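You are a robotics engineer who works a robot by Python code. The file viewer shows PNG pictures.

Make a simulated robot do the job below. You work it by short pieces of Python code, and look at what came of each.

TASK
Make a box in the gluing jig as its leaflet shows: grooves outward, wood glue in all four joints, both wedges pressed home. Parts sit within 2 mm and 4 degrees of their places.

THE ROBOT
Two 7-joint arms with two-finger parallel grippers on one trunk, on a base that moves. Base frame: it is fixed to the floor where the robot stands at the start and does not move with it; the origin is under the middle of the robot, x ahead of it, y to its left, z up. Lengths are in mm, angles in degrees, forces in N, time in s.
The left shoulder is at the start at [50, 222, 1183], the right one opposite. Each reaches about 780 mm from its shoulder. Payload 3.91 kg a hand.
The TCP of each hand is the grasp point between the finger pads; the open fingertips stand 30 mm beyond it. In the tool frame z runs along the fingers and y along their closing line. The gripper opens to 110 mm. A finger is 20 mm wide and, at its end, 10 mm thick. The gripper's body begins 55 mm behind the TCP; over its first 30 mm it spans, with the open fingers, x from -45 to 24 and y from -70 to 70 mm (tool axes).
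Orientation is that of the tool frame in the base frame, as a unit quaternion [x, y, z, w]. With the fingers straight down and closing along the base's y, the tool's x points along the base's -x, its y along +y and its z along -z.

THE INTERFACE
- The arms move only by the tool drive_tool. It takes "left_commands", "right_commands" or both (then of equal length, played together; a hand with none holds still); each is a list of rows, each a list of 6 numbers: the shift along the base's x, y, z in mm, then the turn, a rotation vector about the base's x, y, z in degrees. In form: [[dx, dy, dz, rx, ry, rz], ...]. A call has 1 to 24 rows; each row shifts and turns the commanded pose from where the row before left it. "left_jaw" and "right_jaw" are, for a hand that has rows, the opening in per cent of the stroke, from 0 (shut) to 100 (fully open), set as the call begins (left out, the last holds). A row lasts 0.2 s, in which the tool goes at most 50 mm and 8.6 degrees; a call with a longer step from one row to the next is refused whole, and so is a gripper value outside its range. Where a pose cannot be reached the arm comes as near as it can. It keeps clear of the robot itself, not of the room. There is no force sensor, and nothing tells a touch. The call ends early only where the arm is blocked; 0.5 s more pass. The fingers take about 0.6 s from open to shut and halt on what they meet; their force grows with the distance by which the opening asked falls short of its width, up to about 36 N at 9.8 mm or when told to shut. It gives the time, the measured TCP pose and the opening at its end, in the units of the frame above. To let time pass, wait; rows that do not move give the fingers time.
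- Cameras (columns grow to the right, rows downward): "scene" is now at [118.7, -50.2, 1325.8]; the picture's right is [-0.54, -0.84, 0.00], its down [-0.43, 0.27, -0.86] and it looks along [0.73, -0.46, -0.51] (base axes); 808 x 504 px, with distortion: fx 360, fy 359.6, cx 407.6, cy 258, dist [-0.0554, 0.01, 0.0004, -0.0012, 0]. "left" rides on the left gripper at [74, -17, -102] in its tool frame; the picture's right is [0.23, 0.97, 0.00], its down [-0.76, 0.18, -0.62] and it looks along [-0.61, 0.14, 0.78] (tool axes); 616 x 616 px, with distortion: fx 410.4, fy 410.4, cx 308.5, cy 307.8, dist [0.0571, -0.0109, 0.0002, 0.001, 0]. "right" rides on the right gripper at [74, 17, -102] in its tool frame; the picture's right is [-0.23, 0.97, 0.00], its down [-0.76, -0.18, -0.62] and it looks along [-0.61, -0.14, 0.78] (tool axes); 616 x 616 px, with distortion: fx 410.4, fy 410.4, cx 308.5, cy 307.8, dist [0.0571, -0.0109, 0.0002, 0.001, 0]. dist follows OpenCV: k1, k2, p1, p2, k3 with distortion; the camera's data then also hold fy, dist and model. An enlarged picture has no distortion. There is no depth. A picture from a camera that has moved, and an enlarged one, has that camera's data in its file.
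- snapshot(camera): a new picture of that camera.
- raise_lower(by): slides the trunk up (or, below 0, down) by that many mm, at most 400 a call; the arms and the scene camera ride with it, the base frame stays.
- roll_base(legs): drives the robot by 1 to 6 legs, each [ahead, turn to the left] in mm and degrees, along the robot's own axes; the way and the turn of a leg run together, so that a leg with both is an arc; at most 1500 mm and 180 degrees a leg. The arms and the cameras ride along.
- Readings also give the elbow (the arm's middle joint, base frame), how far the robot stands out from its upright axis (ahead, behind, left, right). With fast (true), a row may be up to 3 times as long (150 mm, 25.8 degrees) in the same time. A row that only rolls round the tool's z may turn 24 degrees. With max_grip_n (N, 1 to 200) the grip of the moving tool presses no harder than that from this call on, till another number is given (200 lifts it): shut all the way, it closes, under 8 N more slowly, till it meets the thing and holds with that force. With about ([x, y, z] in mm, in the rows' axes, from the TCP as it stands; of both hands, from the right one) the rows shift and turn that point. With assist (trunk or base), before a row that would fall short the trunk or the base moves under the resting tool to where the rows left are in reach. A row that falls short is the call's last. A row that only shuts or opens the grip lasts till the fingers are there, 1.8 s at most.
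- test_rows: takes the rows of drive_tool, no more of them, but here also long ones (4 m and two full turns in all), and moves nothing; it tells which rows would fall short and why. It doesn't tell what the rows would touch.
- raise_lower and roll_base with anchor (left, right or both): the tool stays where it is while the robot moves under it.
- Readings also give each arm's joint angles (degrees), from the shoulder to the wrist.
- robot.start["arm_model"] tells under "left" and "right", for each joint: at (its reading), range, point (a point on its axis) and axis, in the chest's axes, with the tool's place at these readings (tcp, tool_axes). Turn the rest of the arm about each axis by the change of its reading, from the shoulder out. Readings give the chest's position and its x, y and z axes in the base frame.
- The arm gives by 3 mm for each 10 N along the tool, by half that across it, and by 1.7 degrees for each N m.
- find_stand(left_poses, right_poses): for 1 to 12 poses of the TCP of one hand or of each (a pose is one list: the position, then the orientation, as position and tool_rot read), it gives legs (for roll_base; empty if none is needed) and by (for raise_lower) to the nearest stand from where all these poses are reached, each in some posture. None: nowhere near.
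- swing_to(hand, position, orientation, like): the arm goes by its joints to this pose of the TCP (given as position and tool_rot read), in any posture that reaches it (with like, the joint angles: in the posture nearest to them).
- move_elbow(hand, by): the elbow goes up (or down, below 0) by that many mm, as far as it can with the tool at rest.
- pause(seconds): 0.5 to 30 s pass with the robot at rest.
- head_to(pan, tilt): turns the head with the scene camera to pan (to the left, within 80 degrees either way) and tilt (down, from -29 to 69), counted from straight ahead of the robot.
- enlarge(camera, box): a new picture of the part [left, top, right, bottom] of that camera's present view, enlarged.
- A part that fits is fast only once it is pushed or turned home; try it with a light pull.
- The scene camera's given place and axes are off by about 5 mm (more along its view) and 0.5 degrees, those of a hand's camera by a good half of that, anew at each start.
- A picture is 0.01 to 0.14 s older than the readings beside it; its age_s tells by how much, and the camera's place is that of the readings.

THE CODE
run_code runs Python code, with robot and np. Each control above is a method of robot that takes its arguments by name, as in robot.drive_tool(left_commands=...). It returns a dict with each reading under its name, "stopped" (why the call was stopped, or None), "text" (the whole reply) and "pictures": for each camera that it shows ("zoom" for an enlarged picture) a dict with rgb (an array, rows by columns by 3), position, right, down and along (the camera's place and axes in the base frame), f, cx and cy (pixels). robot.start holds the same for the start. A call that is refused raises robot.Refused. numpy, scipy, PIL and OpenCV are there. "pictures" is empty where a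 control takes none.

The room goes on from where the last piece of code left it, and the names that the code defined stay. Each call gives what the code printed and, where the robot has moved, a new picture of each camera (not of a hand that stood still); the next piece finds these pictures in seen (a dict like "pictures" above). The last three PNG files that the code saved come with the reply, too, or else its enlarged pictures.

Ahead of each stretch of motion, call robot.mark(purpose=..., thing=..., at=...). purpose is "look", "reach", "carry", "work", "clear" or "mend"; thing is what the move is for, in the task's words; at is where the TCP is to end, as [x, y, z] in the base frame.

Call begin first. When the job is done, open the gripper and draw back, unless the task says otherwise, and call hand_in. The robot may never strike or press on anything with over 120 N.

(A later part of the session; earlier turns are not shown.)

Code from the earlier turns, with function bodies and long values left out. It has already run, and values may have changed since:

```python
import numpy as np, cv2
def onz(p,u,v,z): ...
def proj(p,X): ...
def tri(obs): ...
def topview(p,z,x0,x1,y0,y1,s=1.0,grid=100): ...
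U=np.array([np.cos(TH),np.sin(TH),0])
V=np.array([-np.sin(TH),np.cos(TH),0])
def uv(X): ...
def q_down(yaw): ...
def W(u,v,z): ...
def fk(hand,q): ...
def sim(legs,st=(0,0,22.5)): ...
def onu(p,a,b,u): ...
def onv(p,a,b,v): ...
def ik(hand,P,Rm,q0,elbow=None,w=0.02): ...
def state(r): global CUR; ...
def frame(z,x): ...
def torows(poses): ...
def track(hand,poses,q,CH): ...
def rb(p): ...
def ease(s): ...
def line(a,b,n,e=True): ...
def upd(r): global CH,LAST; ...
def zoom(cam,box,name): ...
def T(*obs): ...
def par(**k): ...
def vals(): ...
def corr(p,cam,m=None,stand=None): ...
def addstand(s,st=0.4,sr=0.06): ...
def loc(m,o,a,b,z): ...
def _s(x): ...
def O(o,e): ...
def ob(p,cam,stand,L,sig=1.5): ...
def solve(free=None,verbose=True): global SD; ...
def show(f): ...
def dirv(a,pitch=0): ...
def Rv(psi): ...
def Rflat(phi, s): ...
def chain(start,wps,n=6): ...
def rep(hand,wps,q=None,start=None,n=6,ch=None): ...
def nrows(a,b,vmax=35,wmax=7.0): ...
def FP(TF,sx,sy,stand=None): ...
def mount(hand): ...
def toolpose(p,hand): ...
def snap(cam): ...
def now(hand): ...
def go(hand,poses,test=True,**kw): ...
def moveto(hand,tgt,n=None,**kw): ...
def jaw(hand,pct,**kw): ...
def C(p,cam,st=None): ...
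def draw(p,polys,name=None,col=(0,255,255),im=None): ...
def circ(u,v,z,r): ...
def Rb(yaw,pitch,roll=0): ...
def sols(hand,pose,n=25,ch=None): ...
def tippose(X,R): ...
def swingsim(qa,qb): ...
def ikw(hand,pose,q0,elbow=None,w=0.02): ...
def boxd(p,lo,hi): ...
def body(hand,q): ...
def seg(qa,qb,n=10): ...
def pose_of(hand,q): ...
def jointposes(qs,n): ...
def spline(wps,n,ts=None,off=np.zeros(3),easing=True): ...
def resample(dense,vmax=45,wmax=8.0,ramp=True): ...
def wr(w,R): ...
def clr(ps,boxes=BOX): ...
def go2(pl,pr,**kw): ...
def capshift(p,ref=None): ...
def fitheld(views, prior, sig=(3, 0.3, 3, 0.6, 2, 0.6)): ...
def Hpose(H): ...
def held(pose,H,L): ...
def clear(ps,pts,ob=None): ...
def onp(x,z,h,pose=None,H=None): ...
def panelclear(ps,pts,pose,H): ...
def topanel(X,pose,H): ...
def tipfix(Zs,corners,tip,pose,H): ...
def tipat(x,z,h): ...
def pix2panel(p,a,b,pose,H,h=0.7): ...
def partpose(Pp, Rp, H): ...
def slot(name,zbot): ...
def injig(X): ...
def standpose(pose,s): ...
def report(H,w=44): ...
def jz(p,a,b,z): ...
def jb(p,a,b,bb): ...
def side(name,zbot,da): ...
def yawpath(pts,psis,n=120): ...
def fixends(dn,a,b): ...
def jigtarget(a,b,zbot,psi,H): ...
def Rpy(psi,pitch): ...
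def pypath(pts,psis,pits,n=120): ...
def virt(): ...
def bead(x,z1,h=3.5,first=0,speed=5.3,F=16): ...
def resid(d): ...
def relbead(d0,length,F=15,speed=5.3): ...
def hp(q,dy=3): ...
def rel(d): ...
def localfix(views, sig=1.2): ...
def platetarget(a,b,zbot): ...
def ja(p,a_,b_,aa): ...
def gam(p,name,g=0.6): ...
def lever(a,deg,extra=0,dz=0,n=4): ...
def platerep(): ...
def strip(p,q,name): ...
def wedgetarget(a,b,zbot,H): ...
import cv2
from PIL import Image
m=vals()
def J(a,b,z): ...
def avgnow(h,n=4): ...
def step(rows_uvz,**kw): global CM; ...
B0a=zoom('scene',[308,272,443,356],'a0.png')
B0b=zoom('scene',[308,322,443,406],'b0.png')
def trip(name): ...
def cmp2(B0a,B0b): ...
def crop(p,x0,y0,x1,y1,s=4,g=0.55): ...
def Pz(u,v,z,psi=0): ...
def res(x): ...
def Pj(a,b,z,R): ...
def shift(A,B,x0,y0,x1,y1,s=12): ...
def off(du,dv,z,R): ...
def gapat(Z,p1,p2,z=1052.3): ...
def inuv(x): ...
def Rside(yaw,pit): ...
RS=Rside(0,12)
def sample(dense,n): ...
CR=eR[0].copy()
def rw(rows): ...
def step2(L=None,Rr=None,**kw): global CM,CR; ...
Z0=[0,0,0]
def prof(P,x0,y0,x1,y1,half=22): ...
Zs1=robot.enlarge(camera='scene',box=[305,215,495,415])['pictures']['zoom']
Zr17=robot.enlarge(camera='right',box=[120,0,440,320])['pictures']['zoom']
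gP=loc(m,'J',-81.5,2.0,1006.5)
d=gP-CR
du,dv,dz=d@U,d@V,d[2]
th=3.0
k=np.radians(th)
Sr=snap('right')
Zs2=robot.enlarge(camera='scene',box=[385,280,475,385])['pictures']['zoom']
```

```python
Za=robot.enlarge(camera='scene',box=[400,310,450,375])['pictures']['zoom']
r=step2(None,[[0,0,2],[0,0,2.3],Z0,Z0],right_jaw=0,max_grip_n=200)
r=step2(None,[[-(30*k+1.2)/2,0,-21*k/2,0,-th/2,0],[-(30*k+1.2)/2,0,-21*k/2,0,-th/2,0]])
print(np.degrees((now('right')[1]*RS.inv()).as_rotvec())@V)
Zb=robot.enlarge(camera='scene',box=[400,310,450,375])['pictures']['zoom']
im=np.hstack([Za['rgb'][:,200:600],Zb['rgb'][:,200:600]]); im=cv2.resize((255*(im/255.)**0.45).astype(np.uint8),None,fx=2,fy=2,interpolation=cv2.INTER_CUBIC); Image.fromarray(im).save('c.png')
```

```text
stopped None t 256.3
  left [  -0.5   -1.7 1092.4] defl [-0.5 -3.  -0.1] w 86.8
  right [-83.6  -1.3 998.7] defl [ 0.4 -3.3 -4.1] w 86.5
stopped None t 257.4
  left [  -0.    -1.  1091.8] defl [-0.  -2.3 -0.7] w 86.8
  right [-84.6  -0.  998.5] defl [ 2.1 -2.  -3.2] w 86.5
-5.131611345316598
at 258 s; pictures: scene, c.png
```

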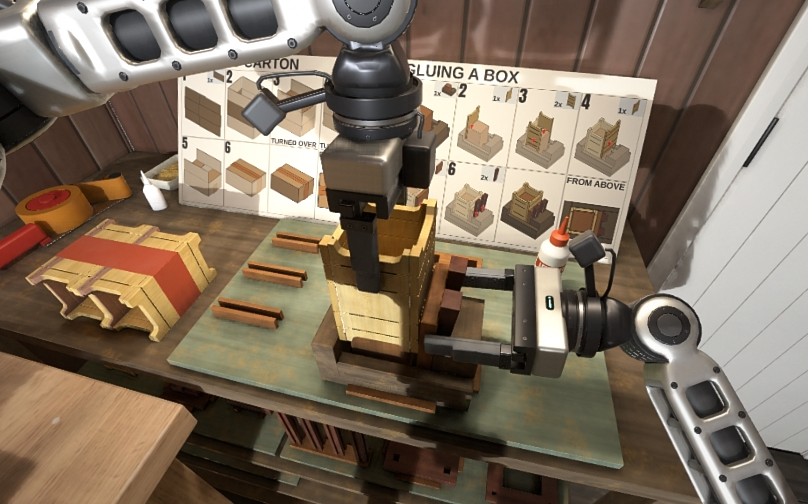

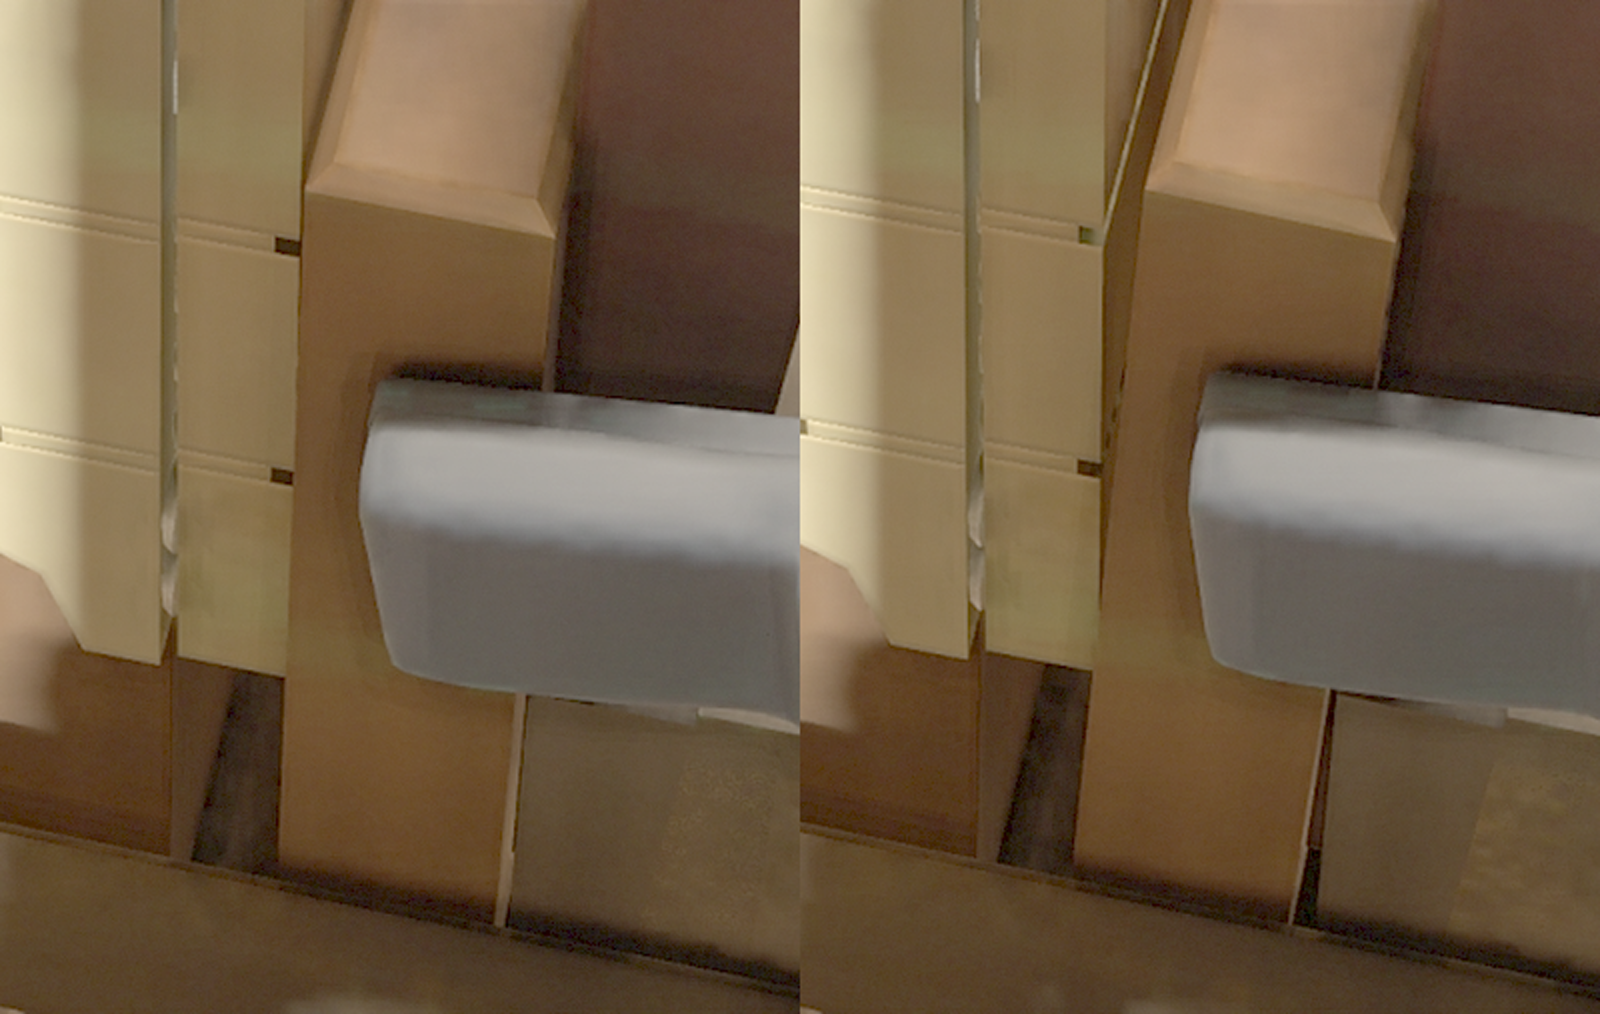

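```python
r=step2(None,[[0.3,0,-4],[0.3,0,-5],[0.2,0,-4],[0,0,-3]])
Zb2=robot.enlarge(camera='scene',box=[400,310,450,375])['pictures']['zoom']
im=np.hstack([Zb['rgb'][:,200:600],Zb2['rgb'][:,200:600]]); im=cv2.resize((255*(im/255.)**0.45).astype(np.uint8),None,fx=2,fy=2,interpolation=cv2.INTER_CUBIC); Image.fromarray(im).save('c.png')
Sr=snap('right'); gam(Sr,'r.png',0.55)
```

```text
stopped None t 261.0
  left [  -1.9   -0.5 1090.9] defl [-1.9 -1.8 -1.6] w 86.8
  right [-83.9   0.2 996. ] defl [ 2.  -1.8 10.3] w 86.6
at 263 s; pictures: scene, right, c.png, r.png
```

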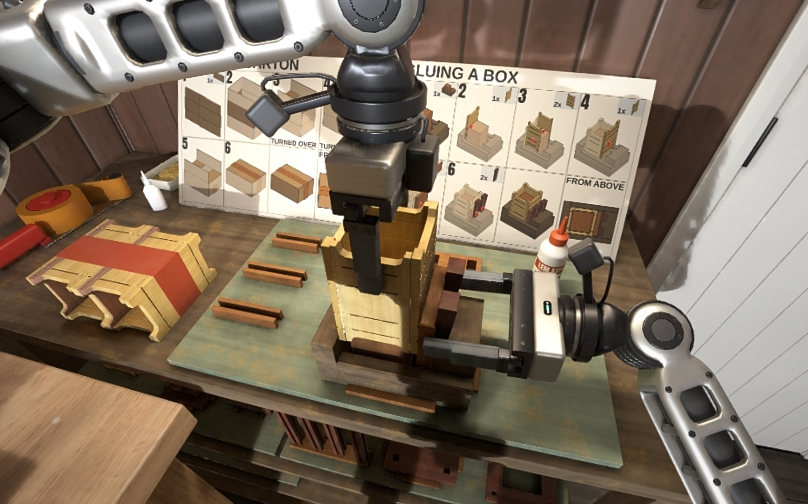

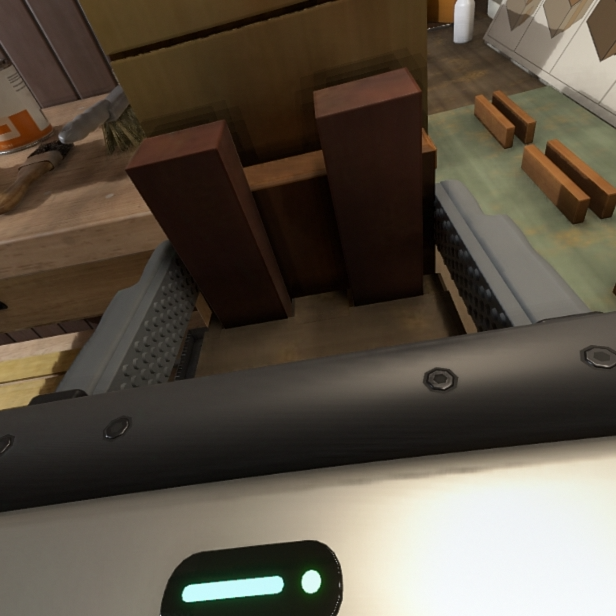

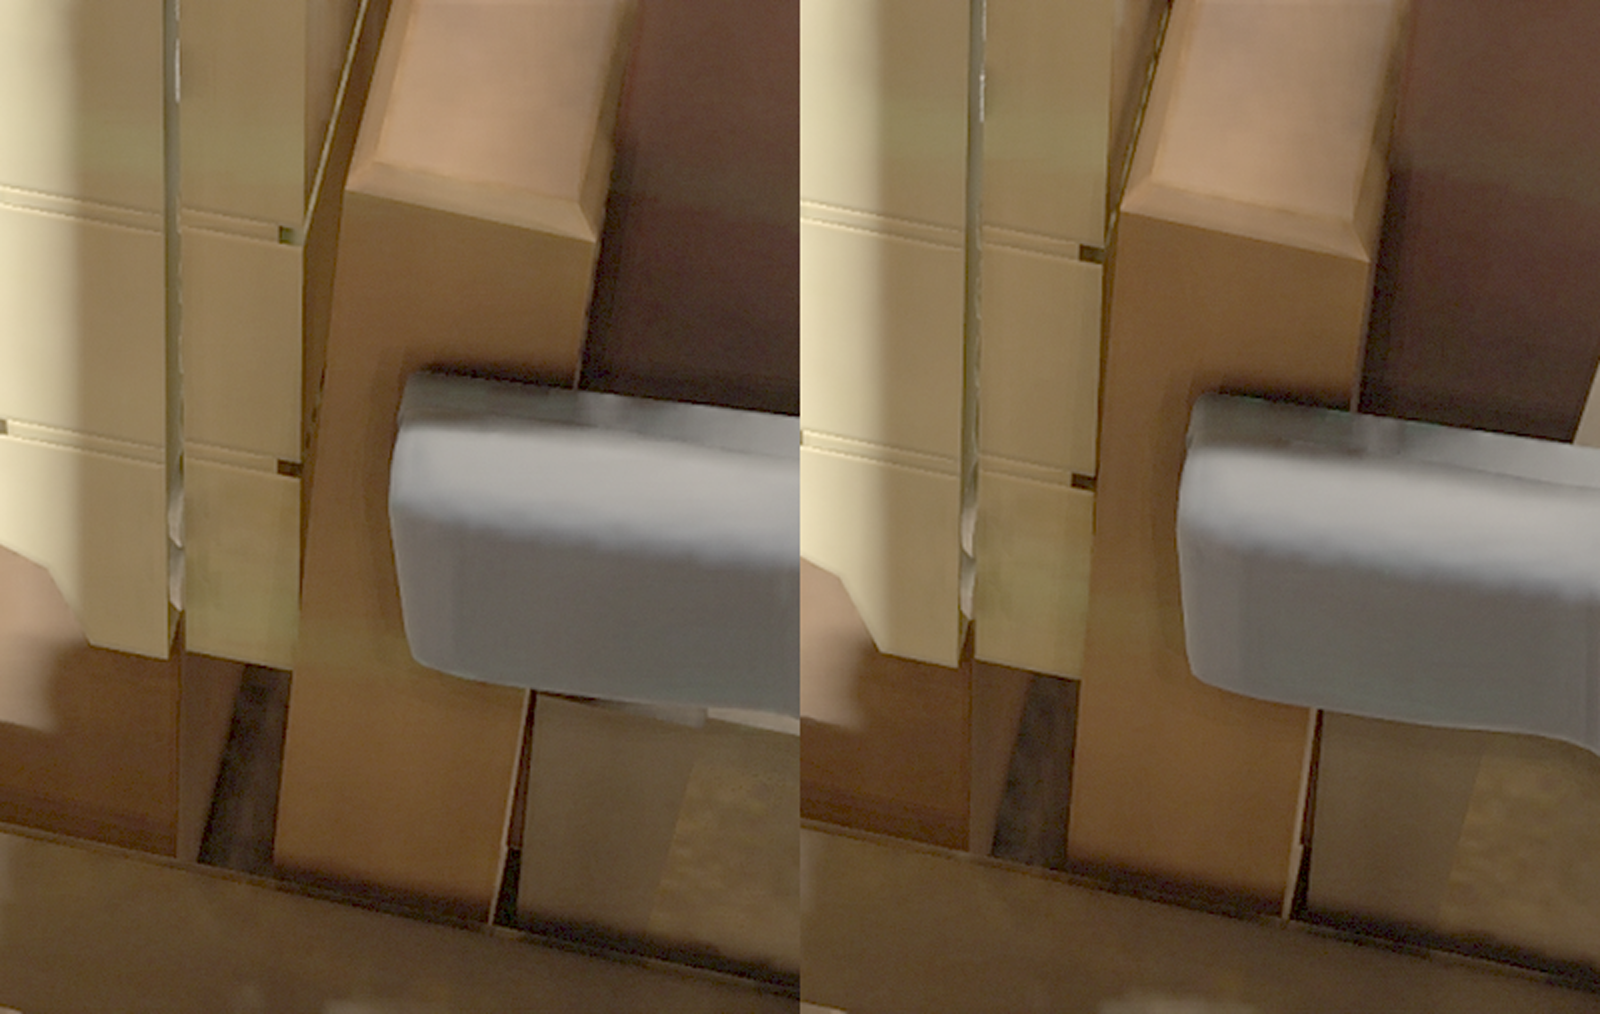

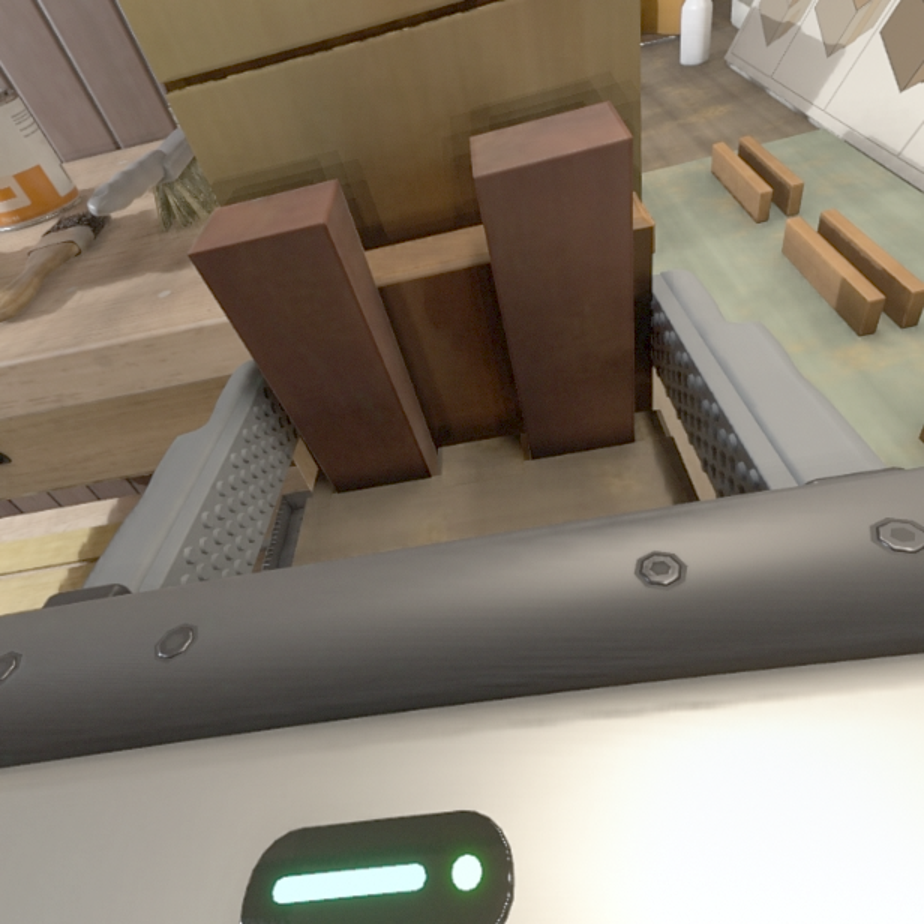

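```python
Zc=robot.enlarge(camera='scene',box=[308,272,443,356])['pictures']['zoom']
Zd=robot.enlarge(camera='scene',box=[308,322,443,406])['pictures']['zoom']
im=np.vstack([np.hstack([B0a['rgb'],Zc['rgb']]),np.hstack([B0b['rgb'],Zd['rgb']])]); Image.fromarray((255*(im/255.)**0.55).astype(np.uint8)).save('cmp.png')
print(shift(B0b,Zd,20,110,170,260,s=19), shift(B0b,Zd,300,250,700,420,s=25))
for nm,P_,pts in (('Za',Za,[(200+306/2,190/2),(200+554/2,238/2)]),('Zb',Zb,[(200+346/2,188/2),(200+596/2,242/2)]),('Zb2',Zb2,[(200+(1121-800)/2,210/2),(200+(1370-800)/2,262/2)])):
    p=C(P_,'scene'); print(nm,[np.round(jb(p,c,r_,43.9),1).tolist() for c,r_ in pts], 'rail',np.round(jb(p,200+{'Za':510,'Zb':520,'Zb2':507}[nm]/2,{'Za':930,'Zb':930,'Zb2':921}[nm]/2,46.4),1))
p=C(B0a,'scene'); print('B0',np.round(jb(p,570+263/3,90+700/3,43.9),1),np.round(jb(p,570+545/3,90+750/3,43.9),1))
p=C(B0b,'scene'); print('rail',np.round(jb(p,570+505/3,130+481/3,46.4),1))
Zr18=robot.enlarge(camera='right',box=[110,40,460,390])['pictures']['zoom']; gam(Zr18,'r.png',0.45)
```

```text
[-0.63 -7.16  0.96] [-2.51 -6.1   0.89]
Za [[-45.7, 43.9, 1020.6], [-61.5, 43.9, 1020.4]] rail [-62.9  46.4 943.2]
Zb [[-47.6, 43.9, 1021.6], [-63.6, 43.9, 1020.8]] rail [-63.   46.4 943.5]
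Zb2 [[-46.8, 43.9, 1018.2], [-62.8, 43.9, 1017.7]] rail [-62.7  46.4 943.5]
B0 [ -45.1   43.9 1016.2] [ -60.9   43.9 1016.5]
rail [-62.9  46.4 942.9]
at 267 s; pictures: cmp.png, r.png
```

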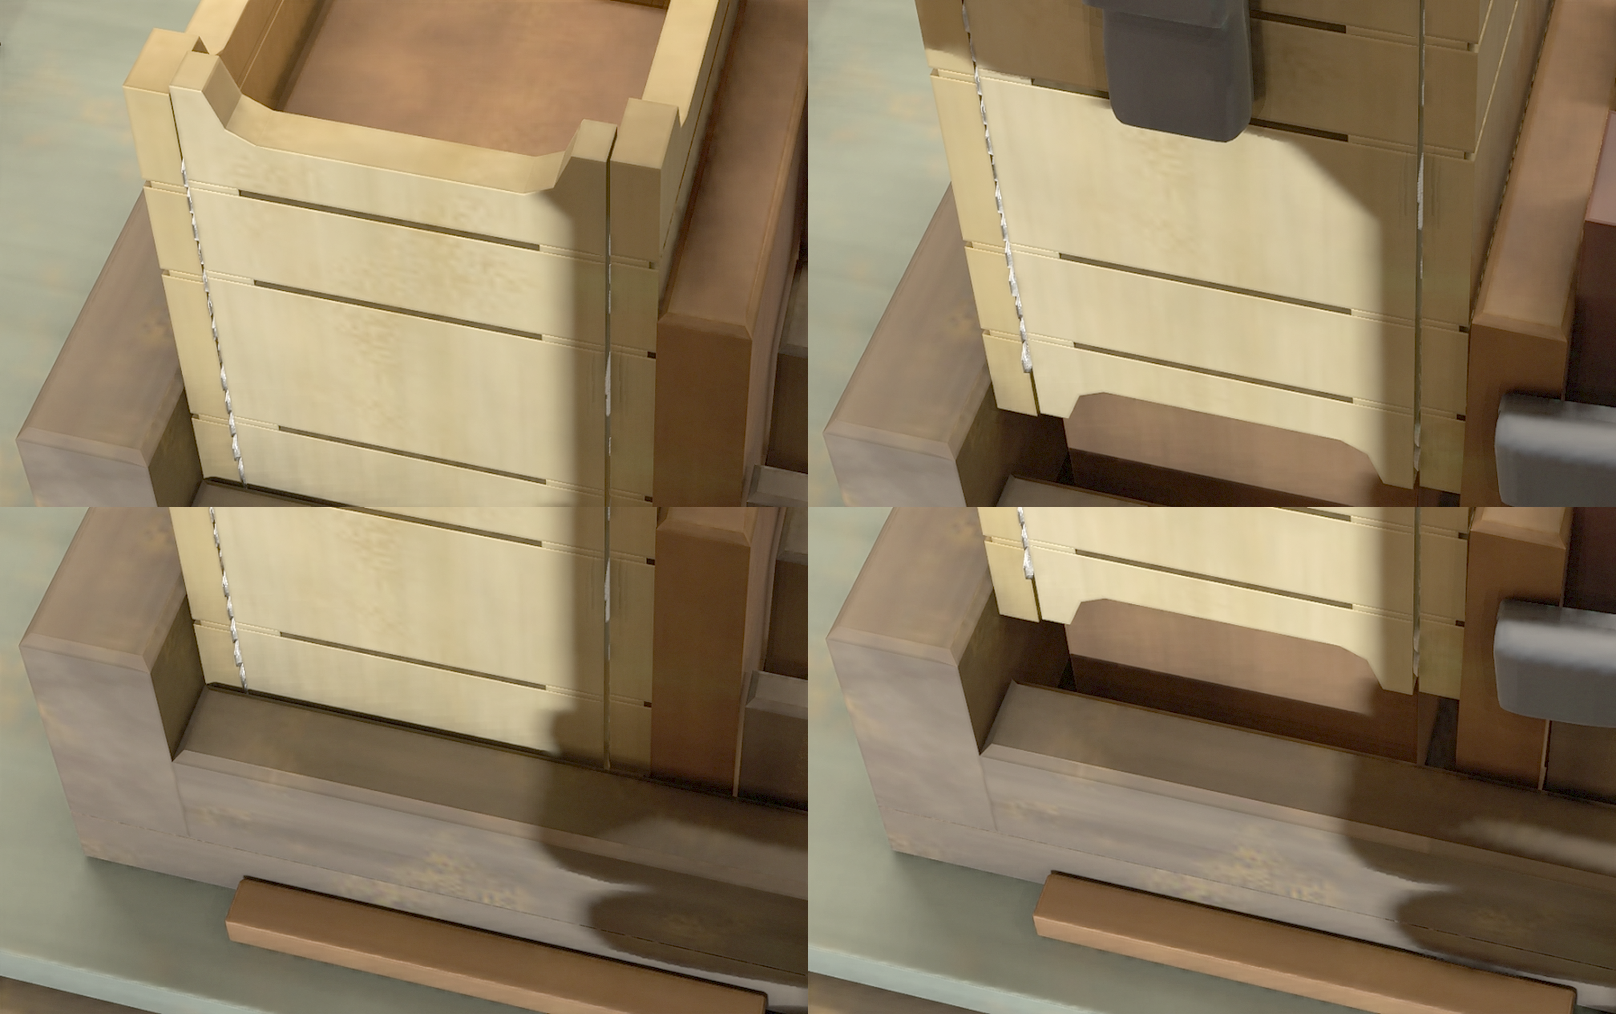

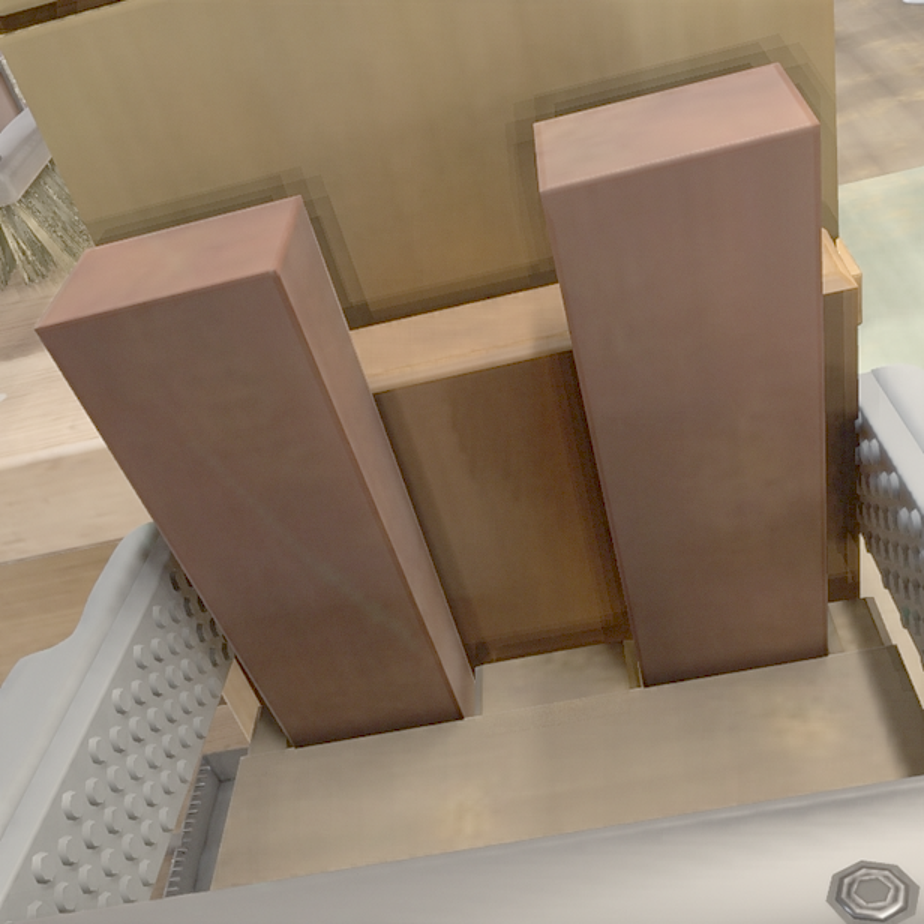

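```python
r=step2(None,[[0,0,4],[0,0,4],[-1.0,0,3.5],[-1.2,0,0,0,-0.5,0],[-1.0,0,0,0,-0.5,0]])
print(np.degrees((now('right')[1]*RS.inv()).as_rotvec())@V)
Zb3=robot.enlarge(camera='scene',box=[400,310,450,375])['pictures']['zoom']
def pair(A,B,name='c.png'):
    im=np.hstack([A['rgb'][:,200:600],B['rgb'][:,200:600]]); im=cv2.resize((255*(im/255.)**0.45).astype(np.uint8),None,fx=2,fy=2,interpolation=cv2.INTER_CUBIC); Image.fromarray(im).save(name)
pair(Zb2,Zb3)
```

```text
stopped None t 270.6
  left [  -0.6   -0.8 1092. ] defl [-0.5 -2.1 -0.5] w 86.8
  right [-84.6   0.1 992.6] defl [ 4.5 -1.9 -4.6] w 86.5
-6.3499913347197605
at 271 s; pictures: scene, right, c.png
```

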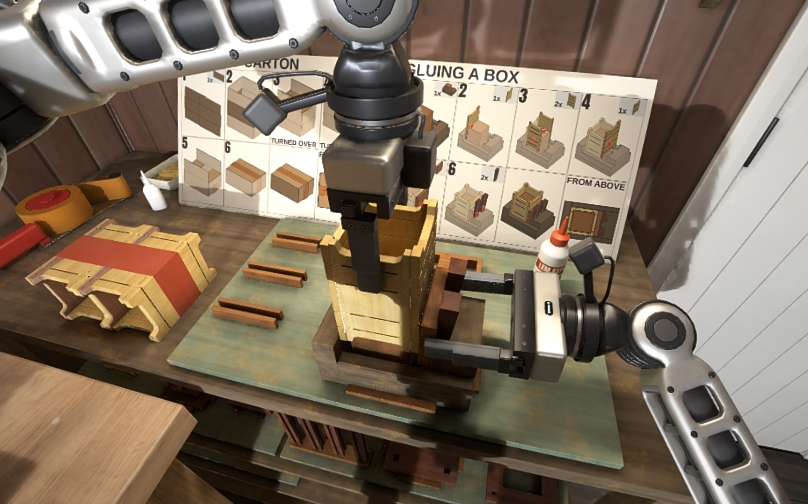

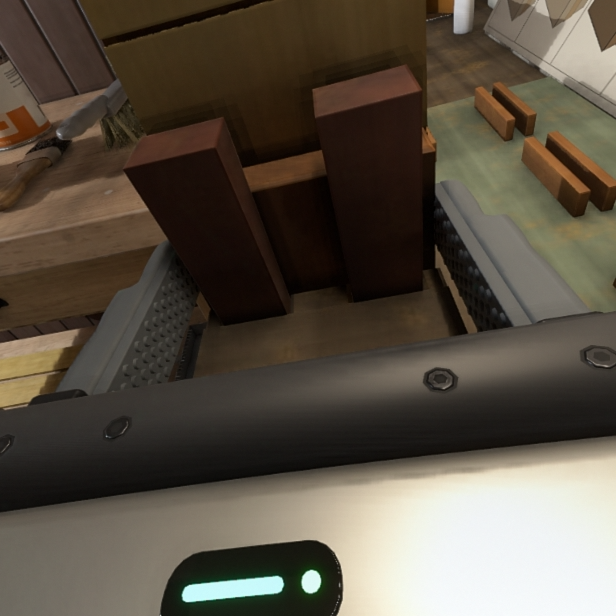

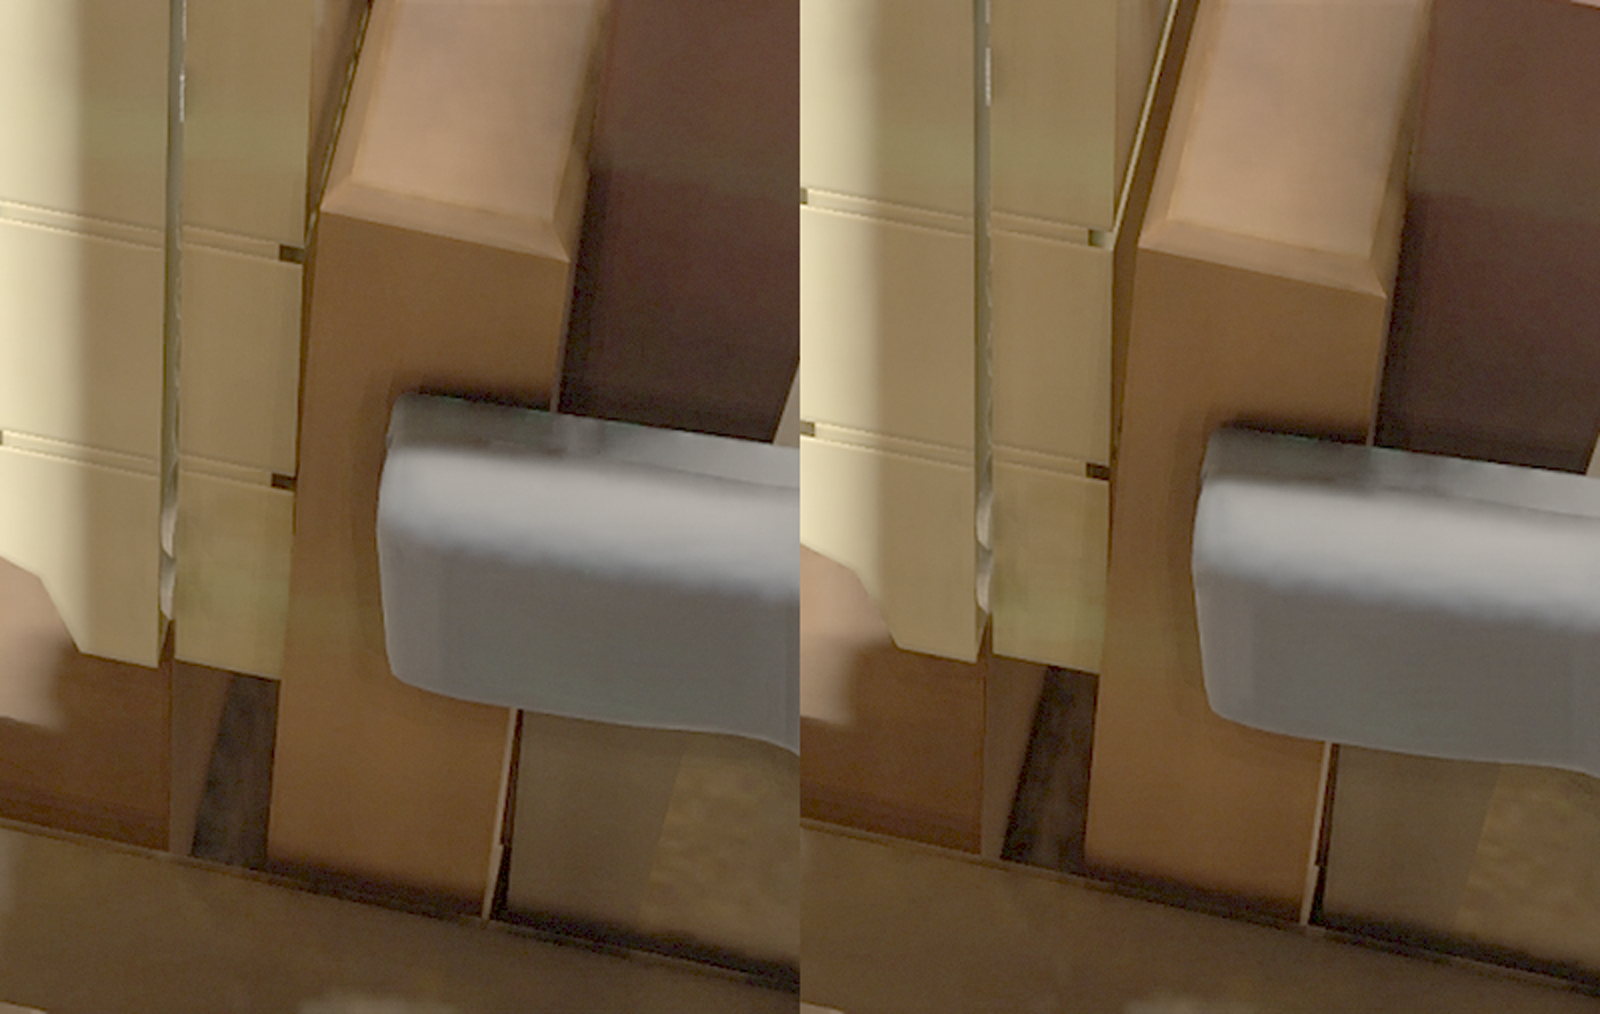

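```python
r=step2(None,[[0.8,0,-4],[1.8,0,-3,0,1.0,0],[1.6,0,-4,0,1.0,0],[0.3,0,-3.5,0,0.3,0],[0,0,-2.5],Z0])
print(np.degrees((now('right')[1]*RS.inv()).as_rotvec())@V)
Zb4=robot.enlarge(camera='scene',box=[400,310,450,375])['pictures']['zoom']
pair(Zb3,Zb4)
```

```text
stopped None t 274.3
  left [  -1.6   -1.6 1089.6] defl [-1.6 -2.9 -2.9] w 86.8
  right [-84.6   1.4 990.6] defl [ 0.  -0.6 10.4] w 86.5
-6.257225921437844
at 275 s; pictures: scene, right, c.png
```

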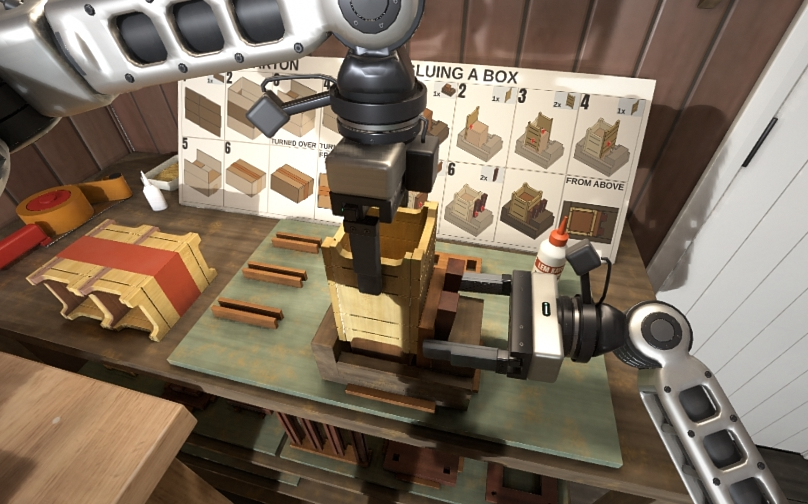

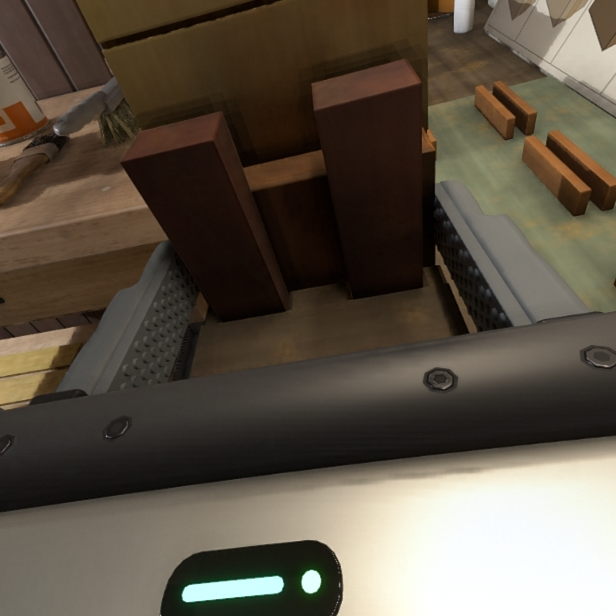

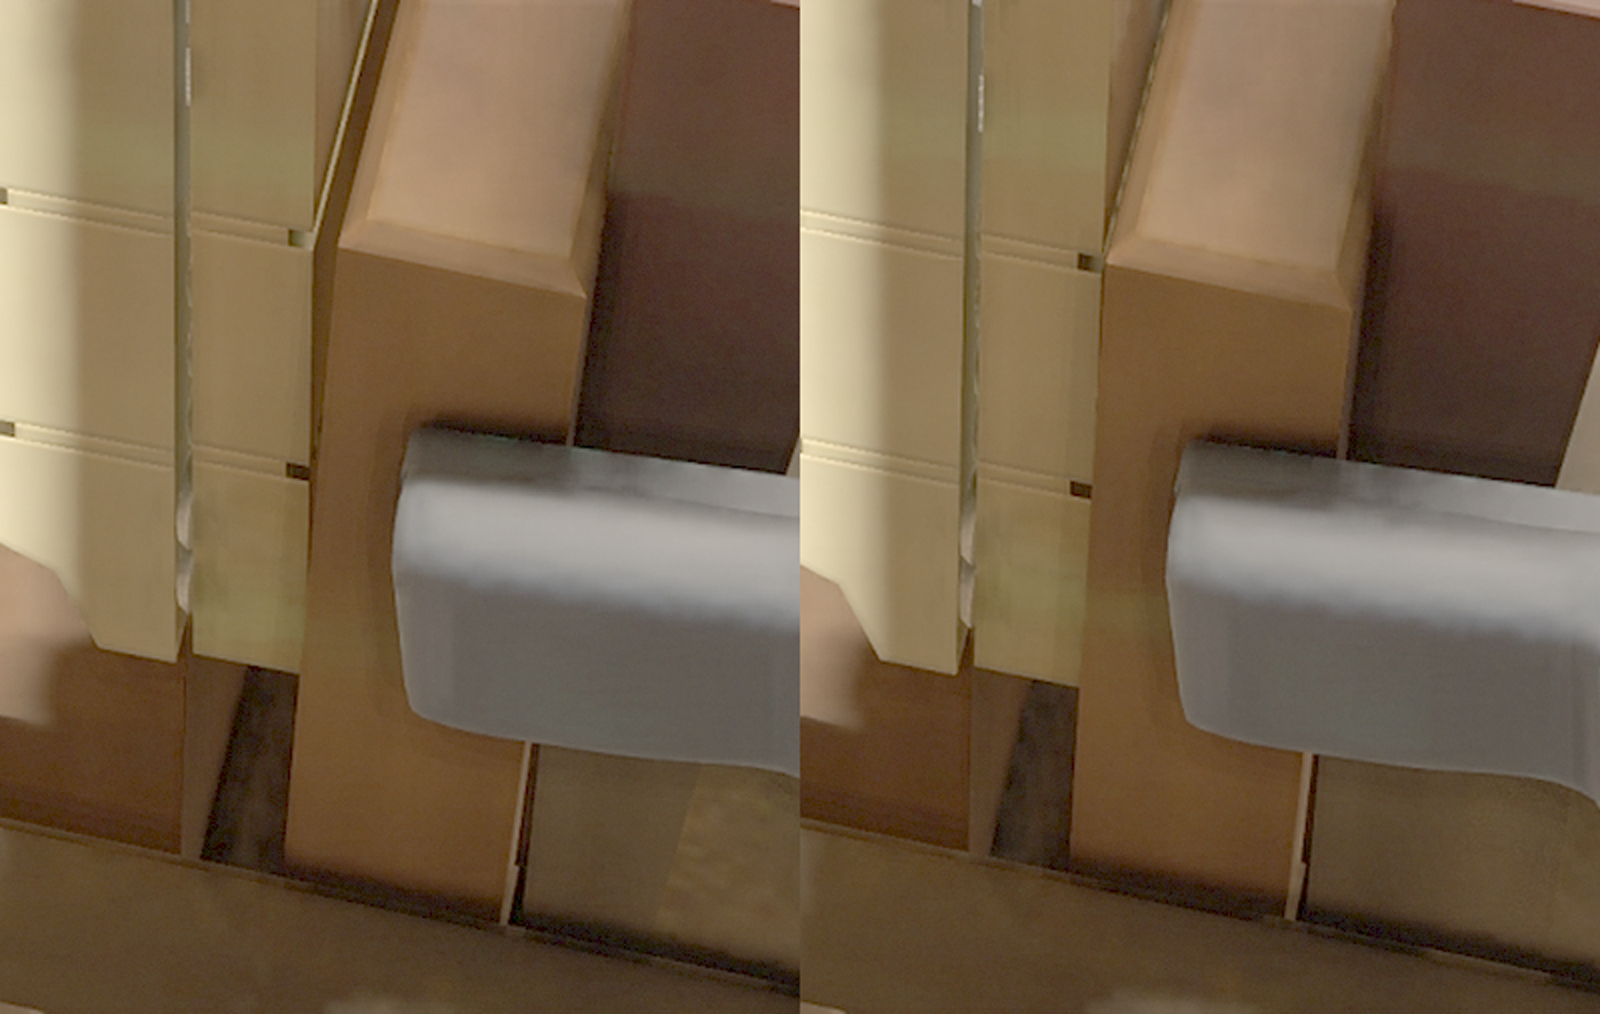

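```python
r=step2(None,[[-0.6,0,-3],[-0.5,0,-3],[0,0,-3],Z0,Z0,Z0,Z0])
print(np.degrees((now('right')[1]*RS.inv()).as_rotvec())@V)
Zb5=robot.enlarge(camera='scene',box=[400,310,450,375])['pictures']['zoom']
pair(Zb4,Zb5)
```

```text
stopped None t 278.3
  left [  -2.5   -0.5 1088.9] defl [-2.5 -1.8 -3.6] w 86.8
  right [-84.3   0.8 985.6] defl [ 1.4 -1.2 14.4] w 86.5
-7.237410176806809
at 279 s; pictures: scene, right, c.png
```

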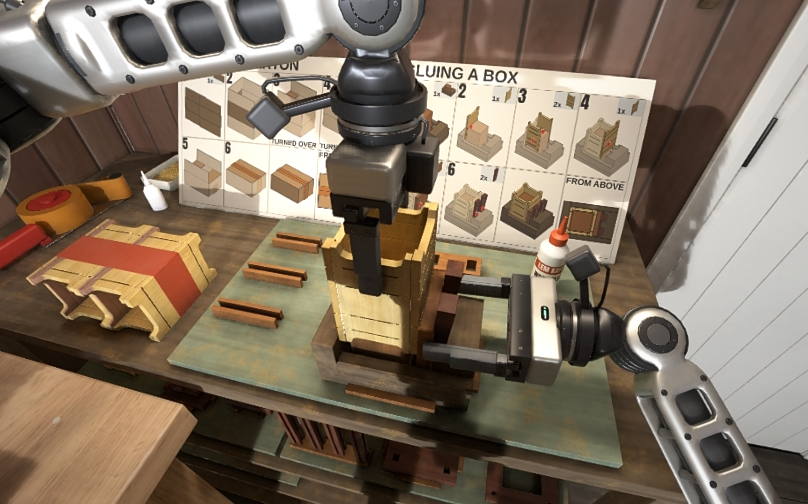

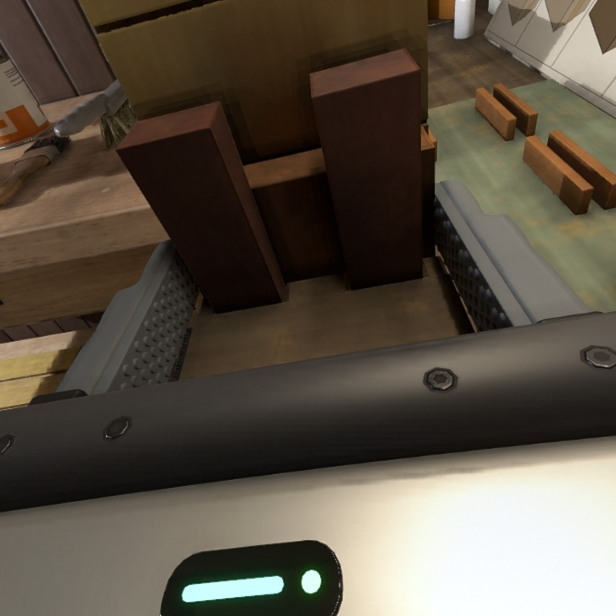

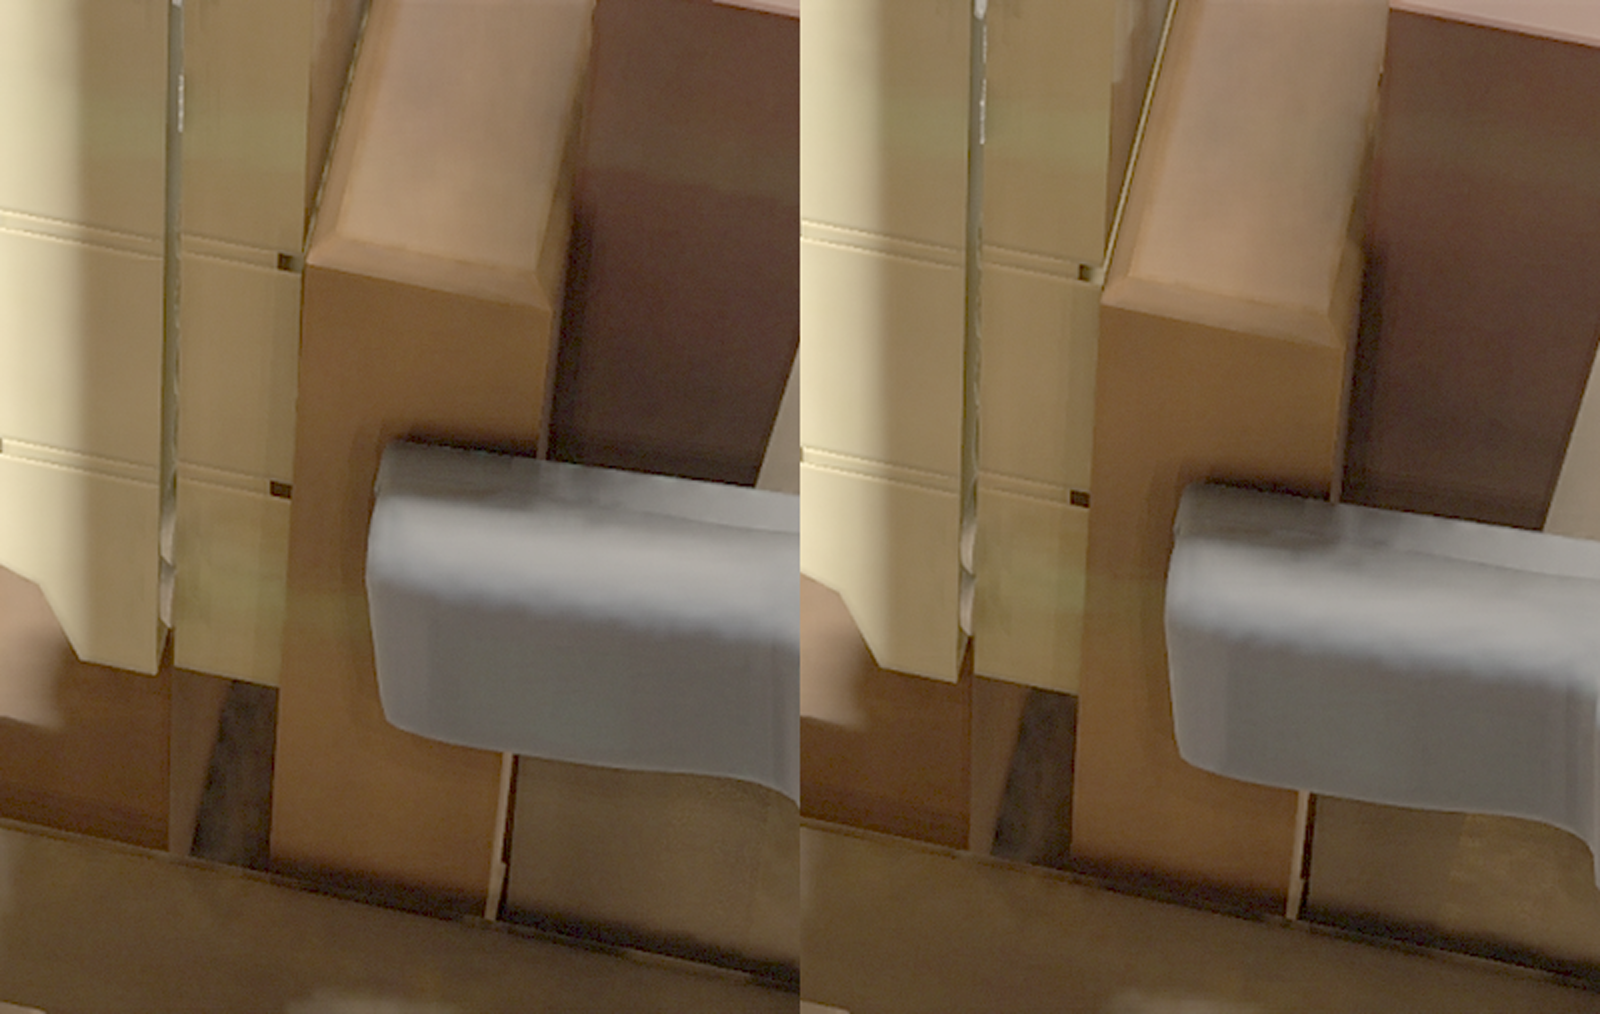

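```python
r=step2(None,[[0.3,0,8],[0.3,0,8]])
r=step2(None,[[0,0,1],[0,0,5,0,1.5,0],[0,0,4,0,1.5,0]],right_jaw=86)
r=step2(None,[Z0,Z0,[0,0,-4],[0,0,-6],[0,0,-6],[0,0,-4],Z0,Z0],right_jaw=0)
print(np.degrees((now('right')[1]*RS.inv()).as_rotvec())@V)
Zb6=robot.enlarge(camera='scene',box=[400,310,450,375])['pictures']['zoom']
pair(Zb5,Zb6)
```

```text
stopped None t 281.8
  left [  -1.    -1.4 1089.4] defl [-1.  -2.7 -3.1] w 86.8
  right [-83.6  -0.9 985.6] defl [ 1.6 -2.9 -1.6] w 86.5
stopped None t 283.1
  left [  -1.    -1.1 1089.3] defl [-1.  -2.4 -3.2] w 86.8
  right [-85.2  -0.2 996. ] defl [-0.1 -2.2 -1.2] w 94.7
stopped None t 285.3
  left [  -1.5   -1.1 1088.9] defl [-1.4 -2.4 -3.6] w 86.8
  right [-84.8   0.3 992.2] defl [ 0.4 -1.7 15. ] w 86.7
-4.16751735417396
at 286 s; pictures: scene, right, c.png
```

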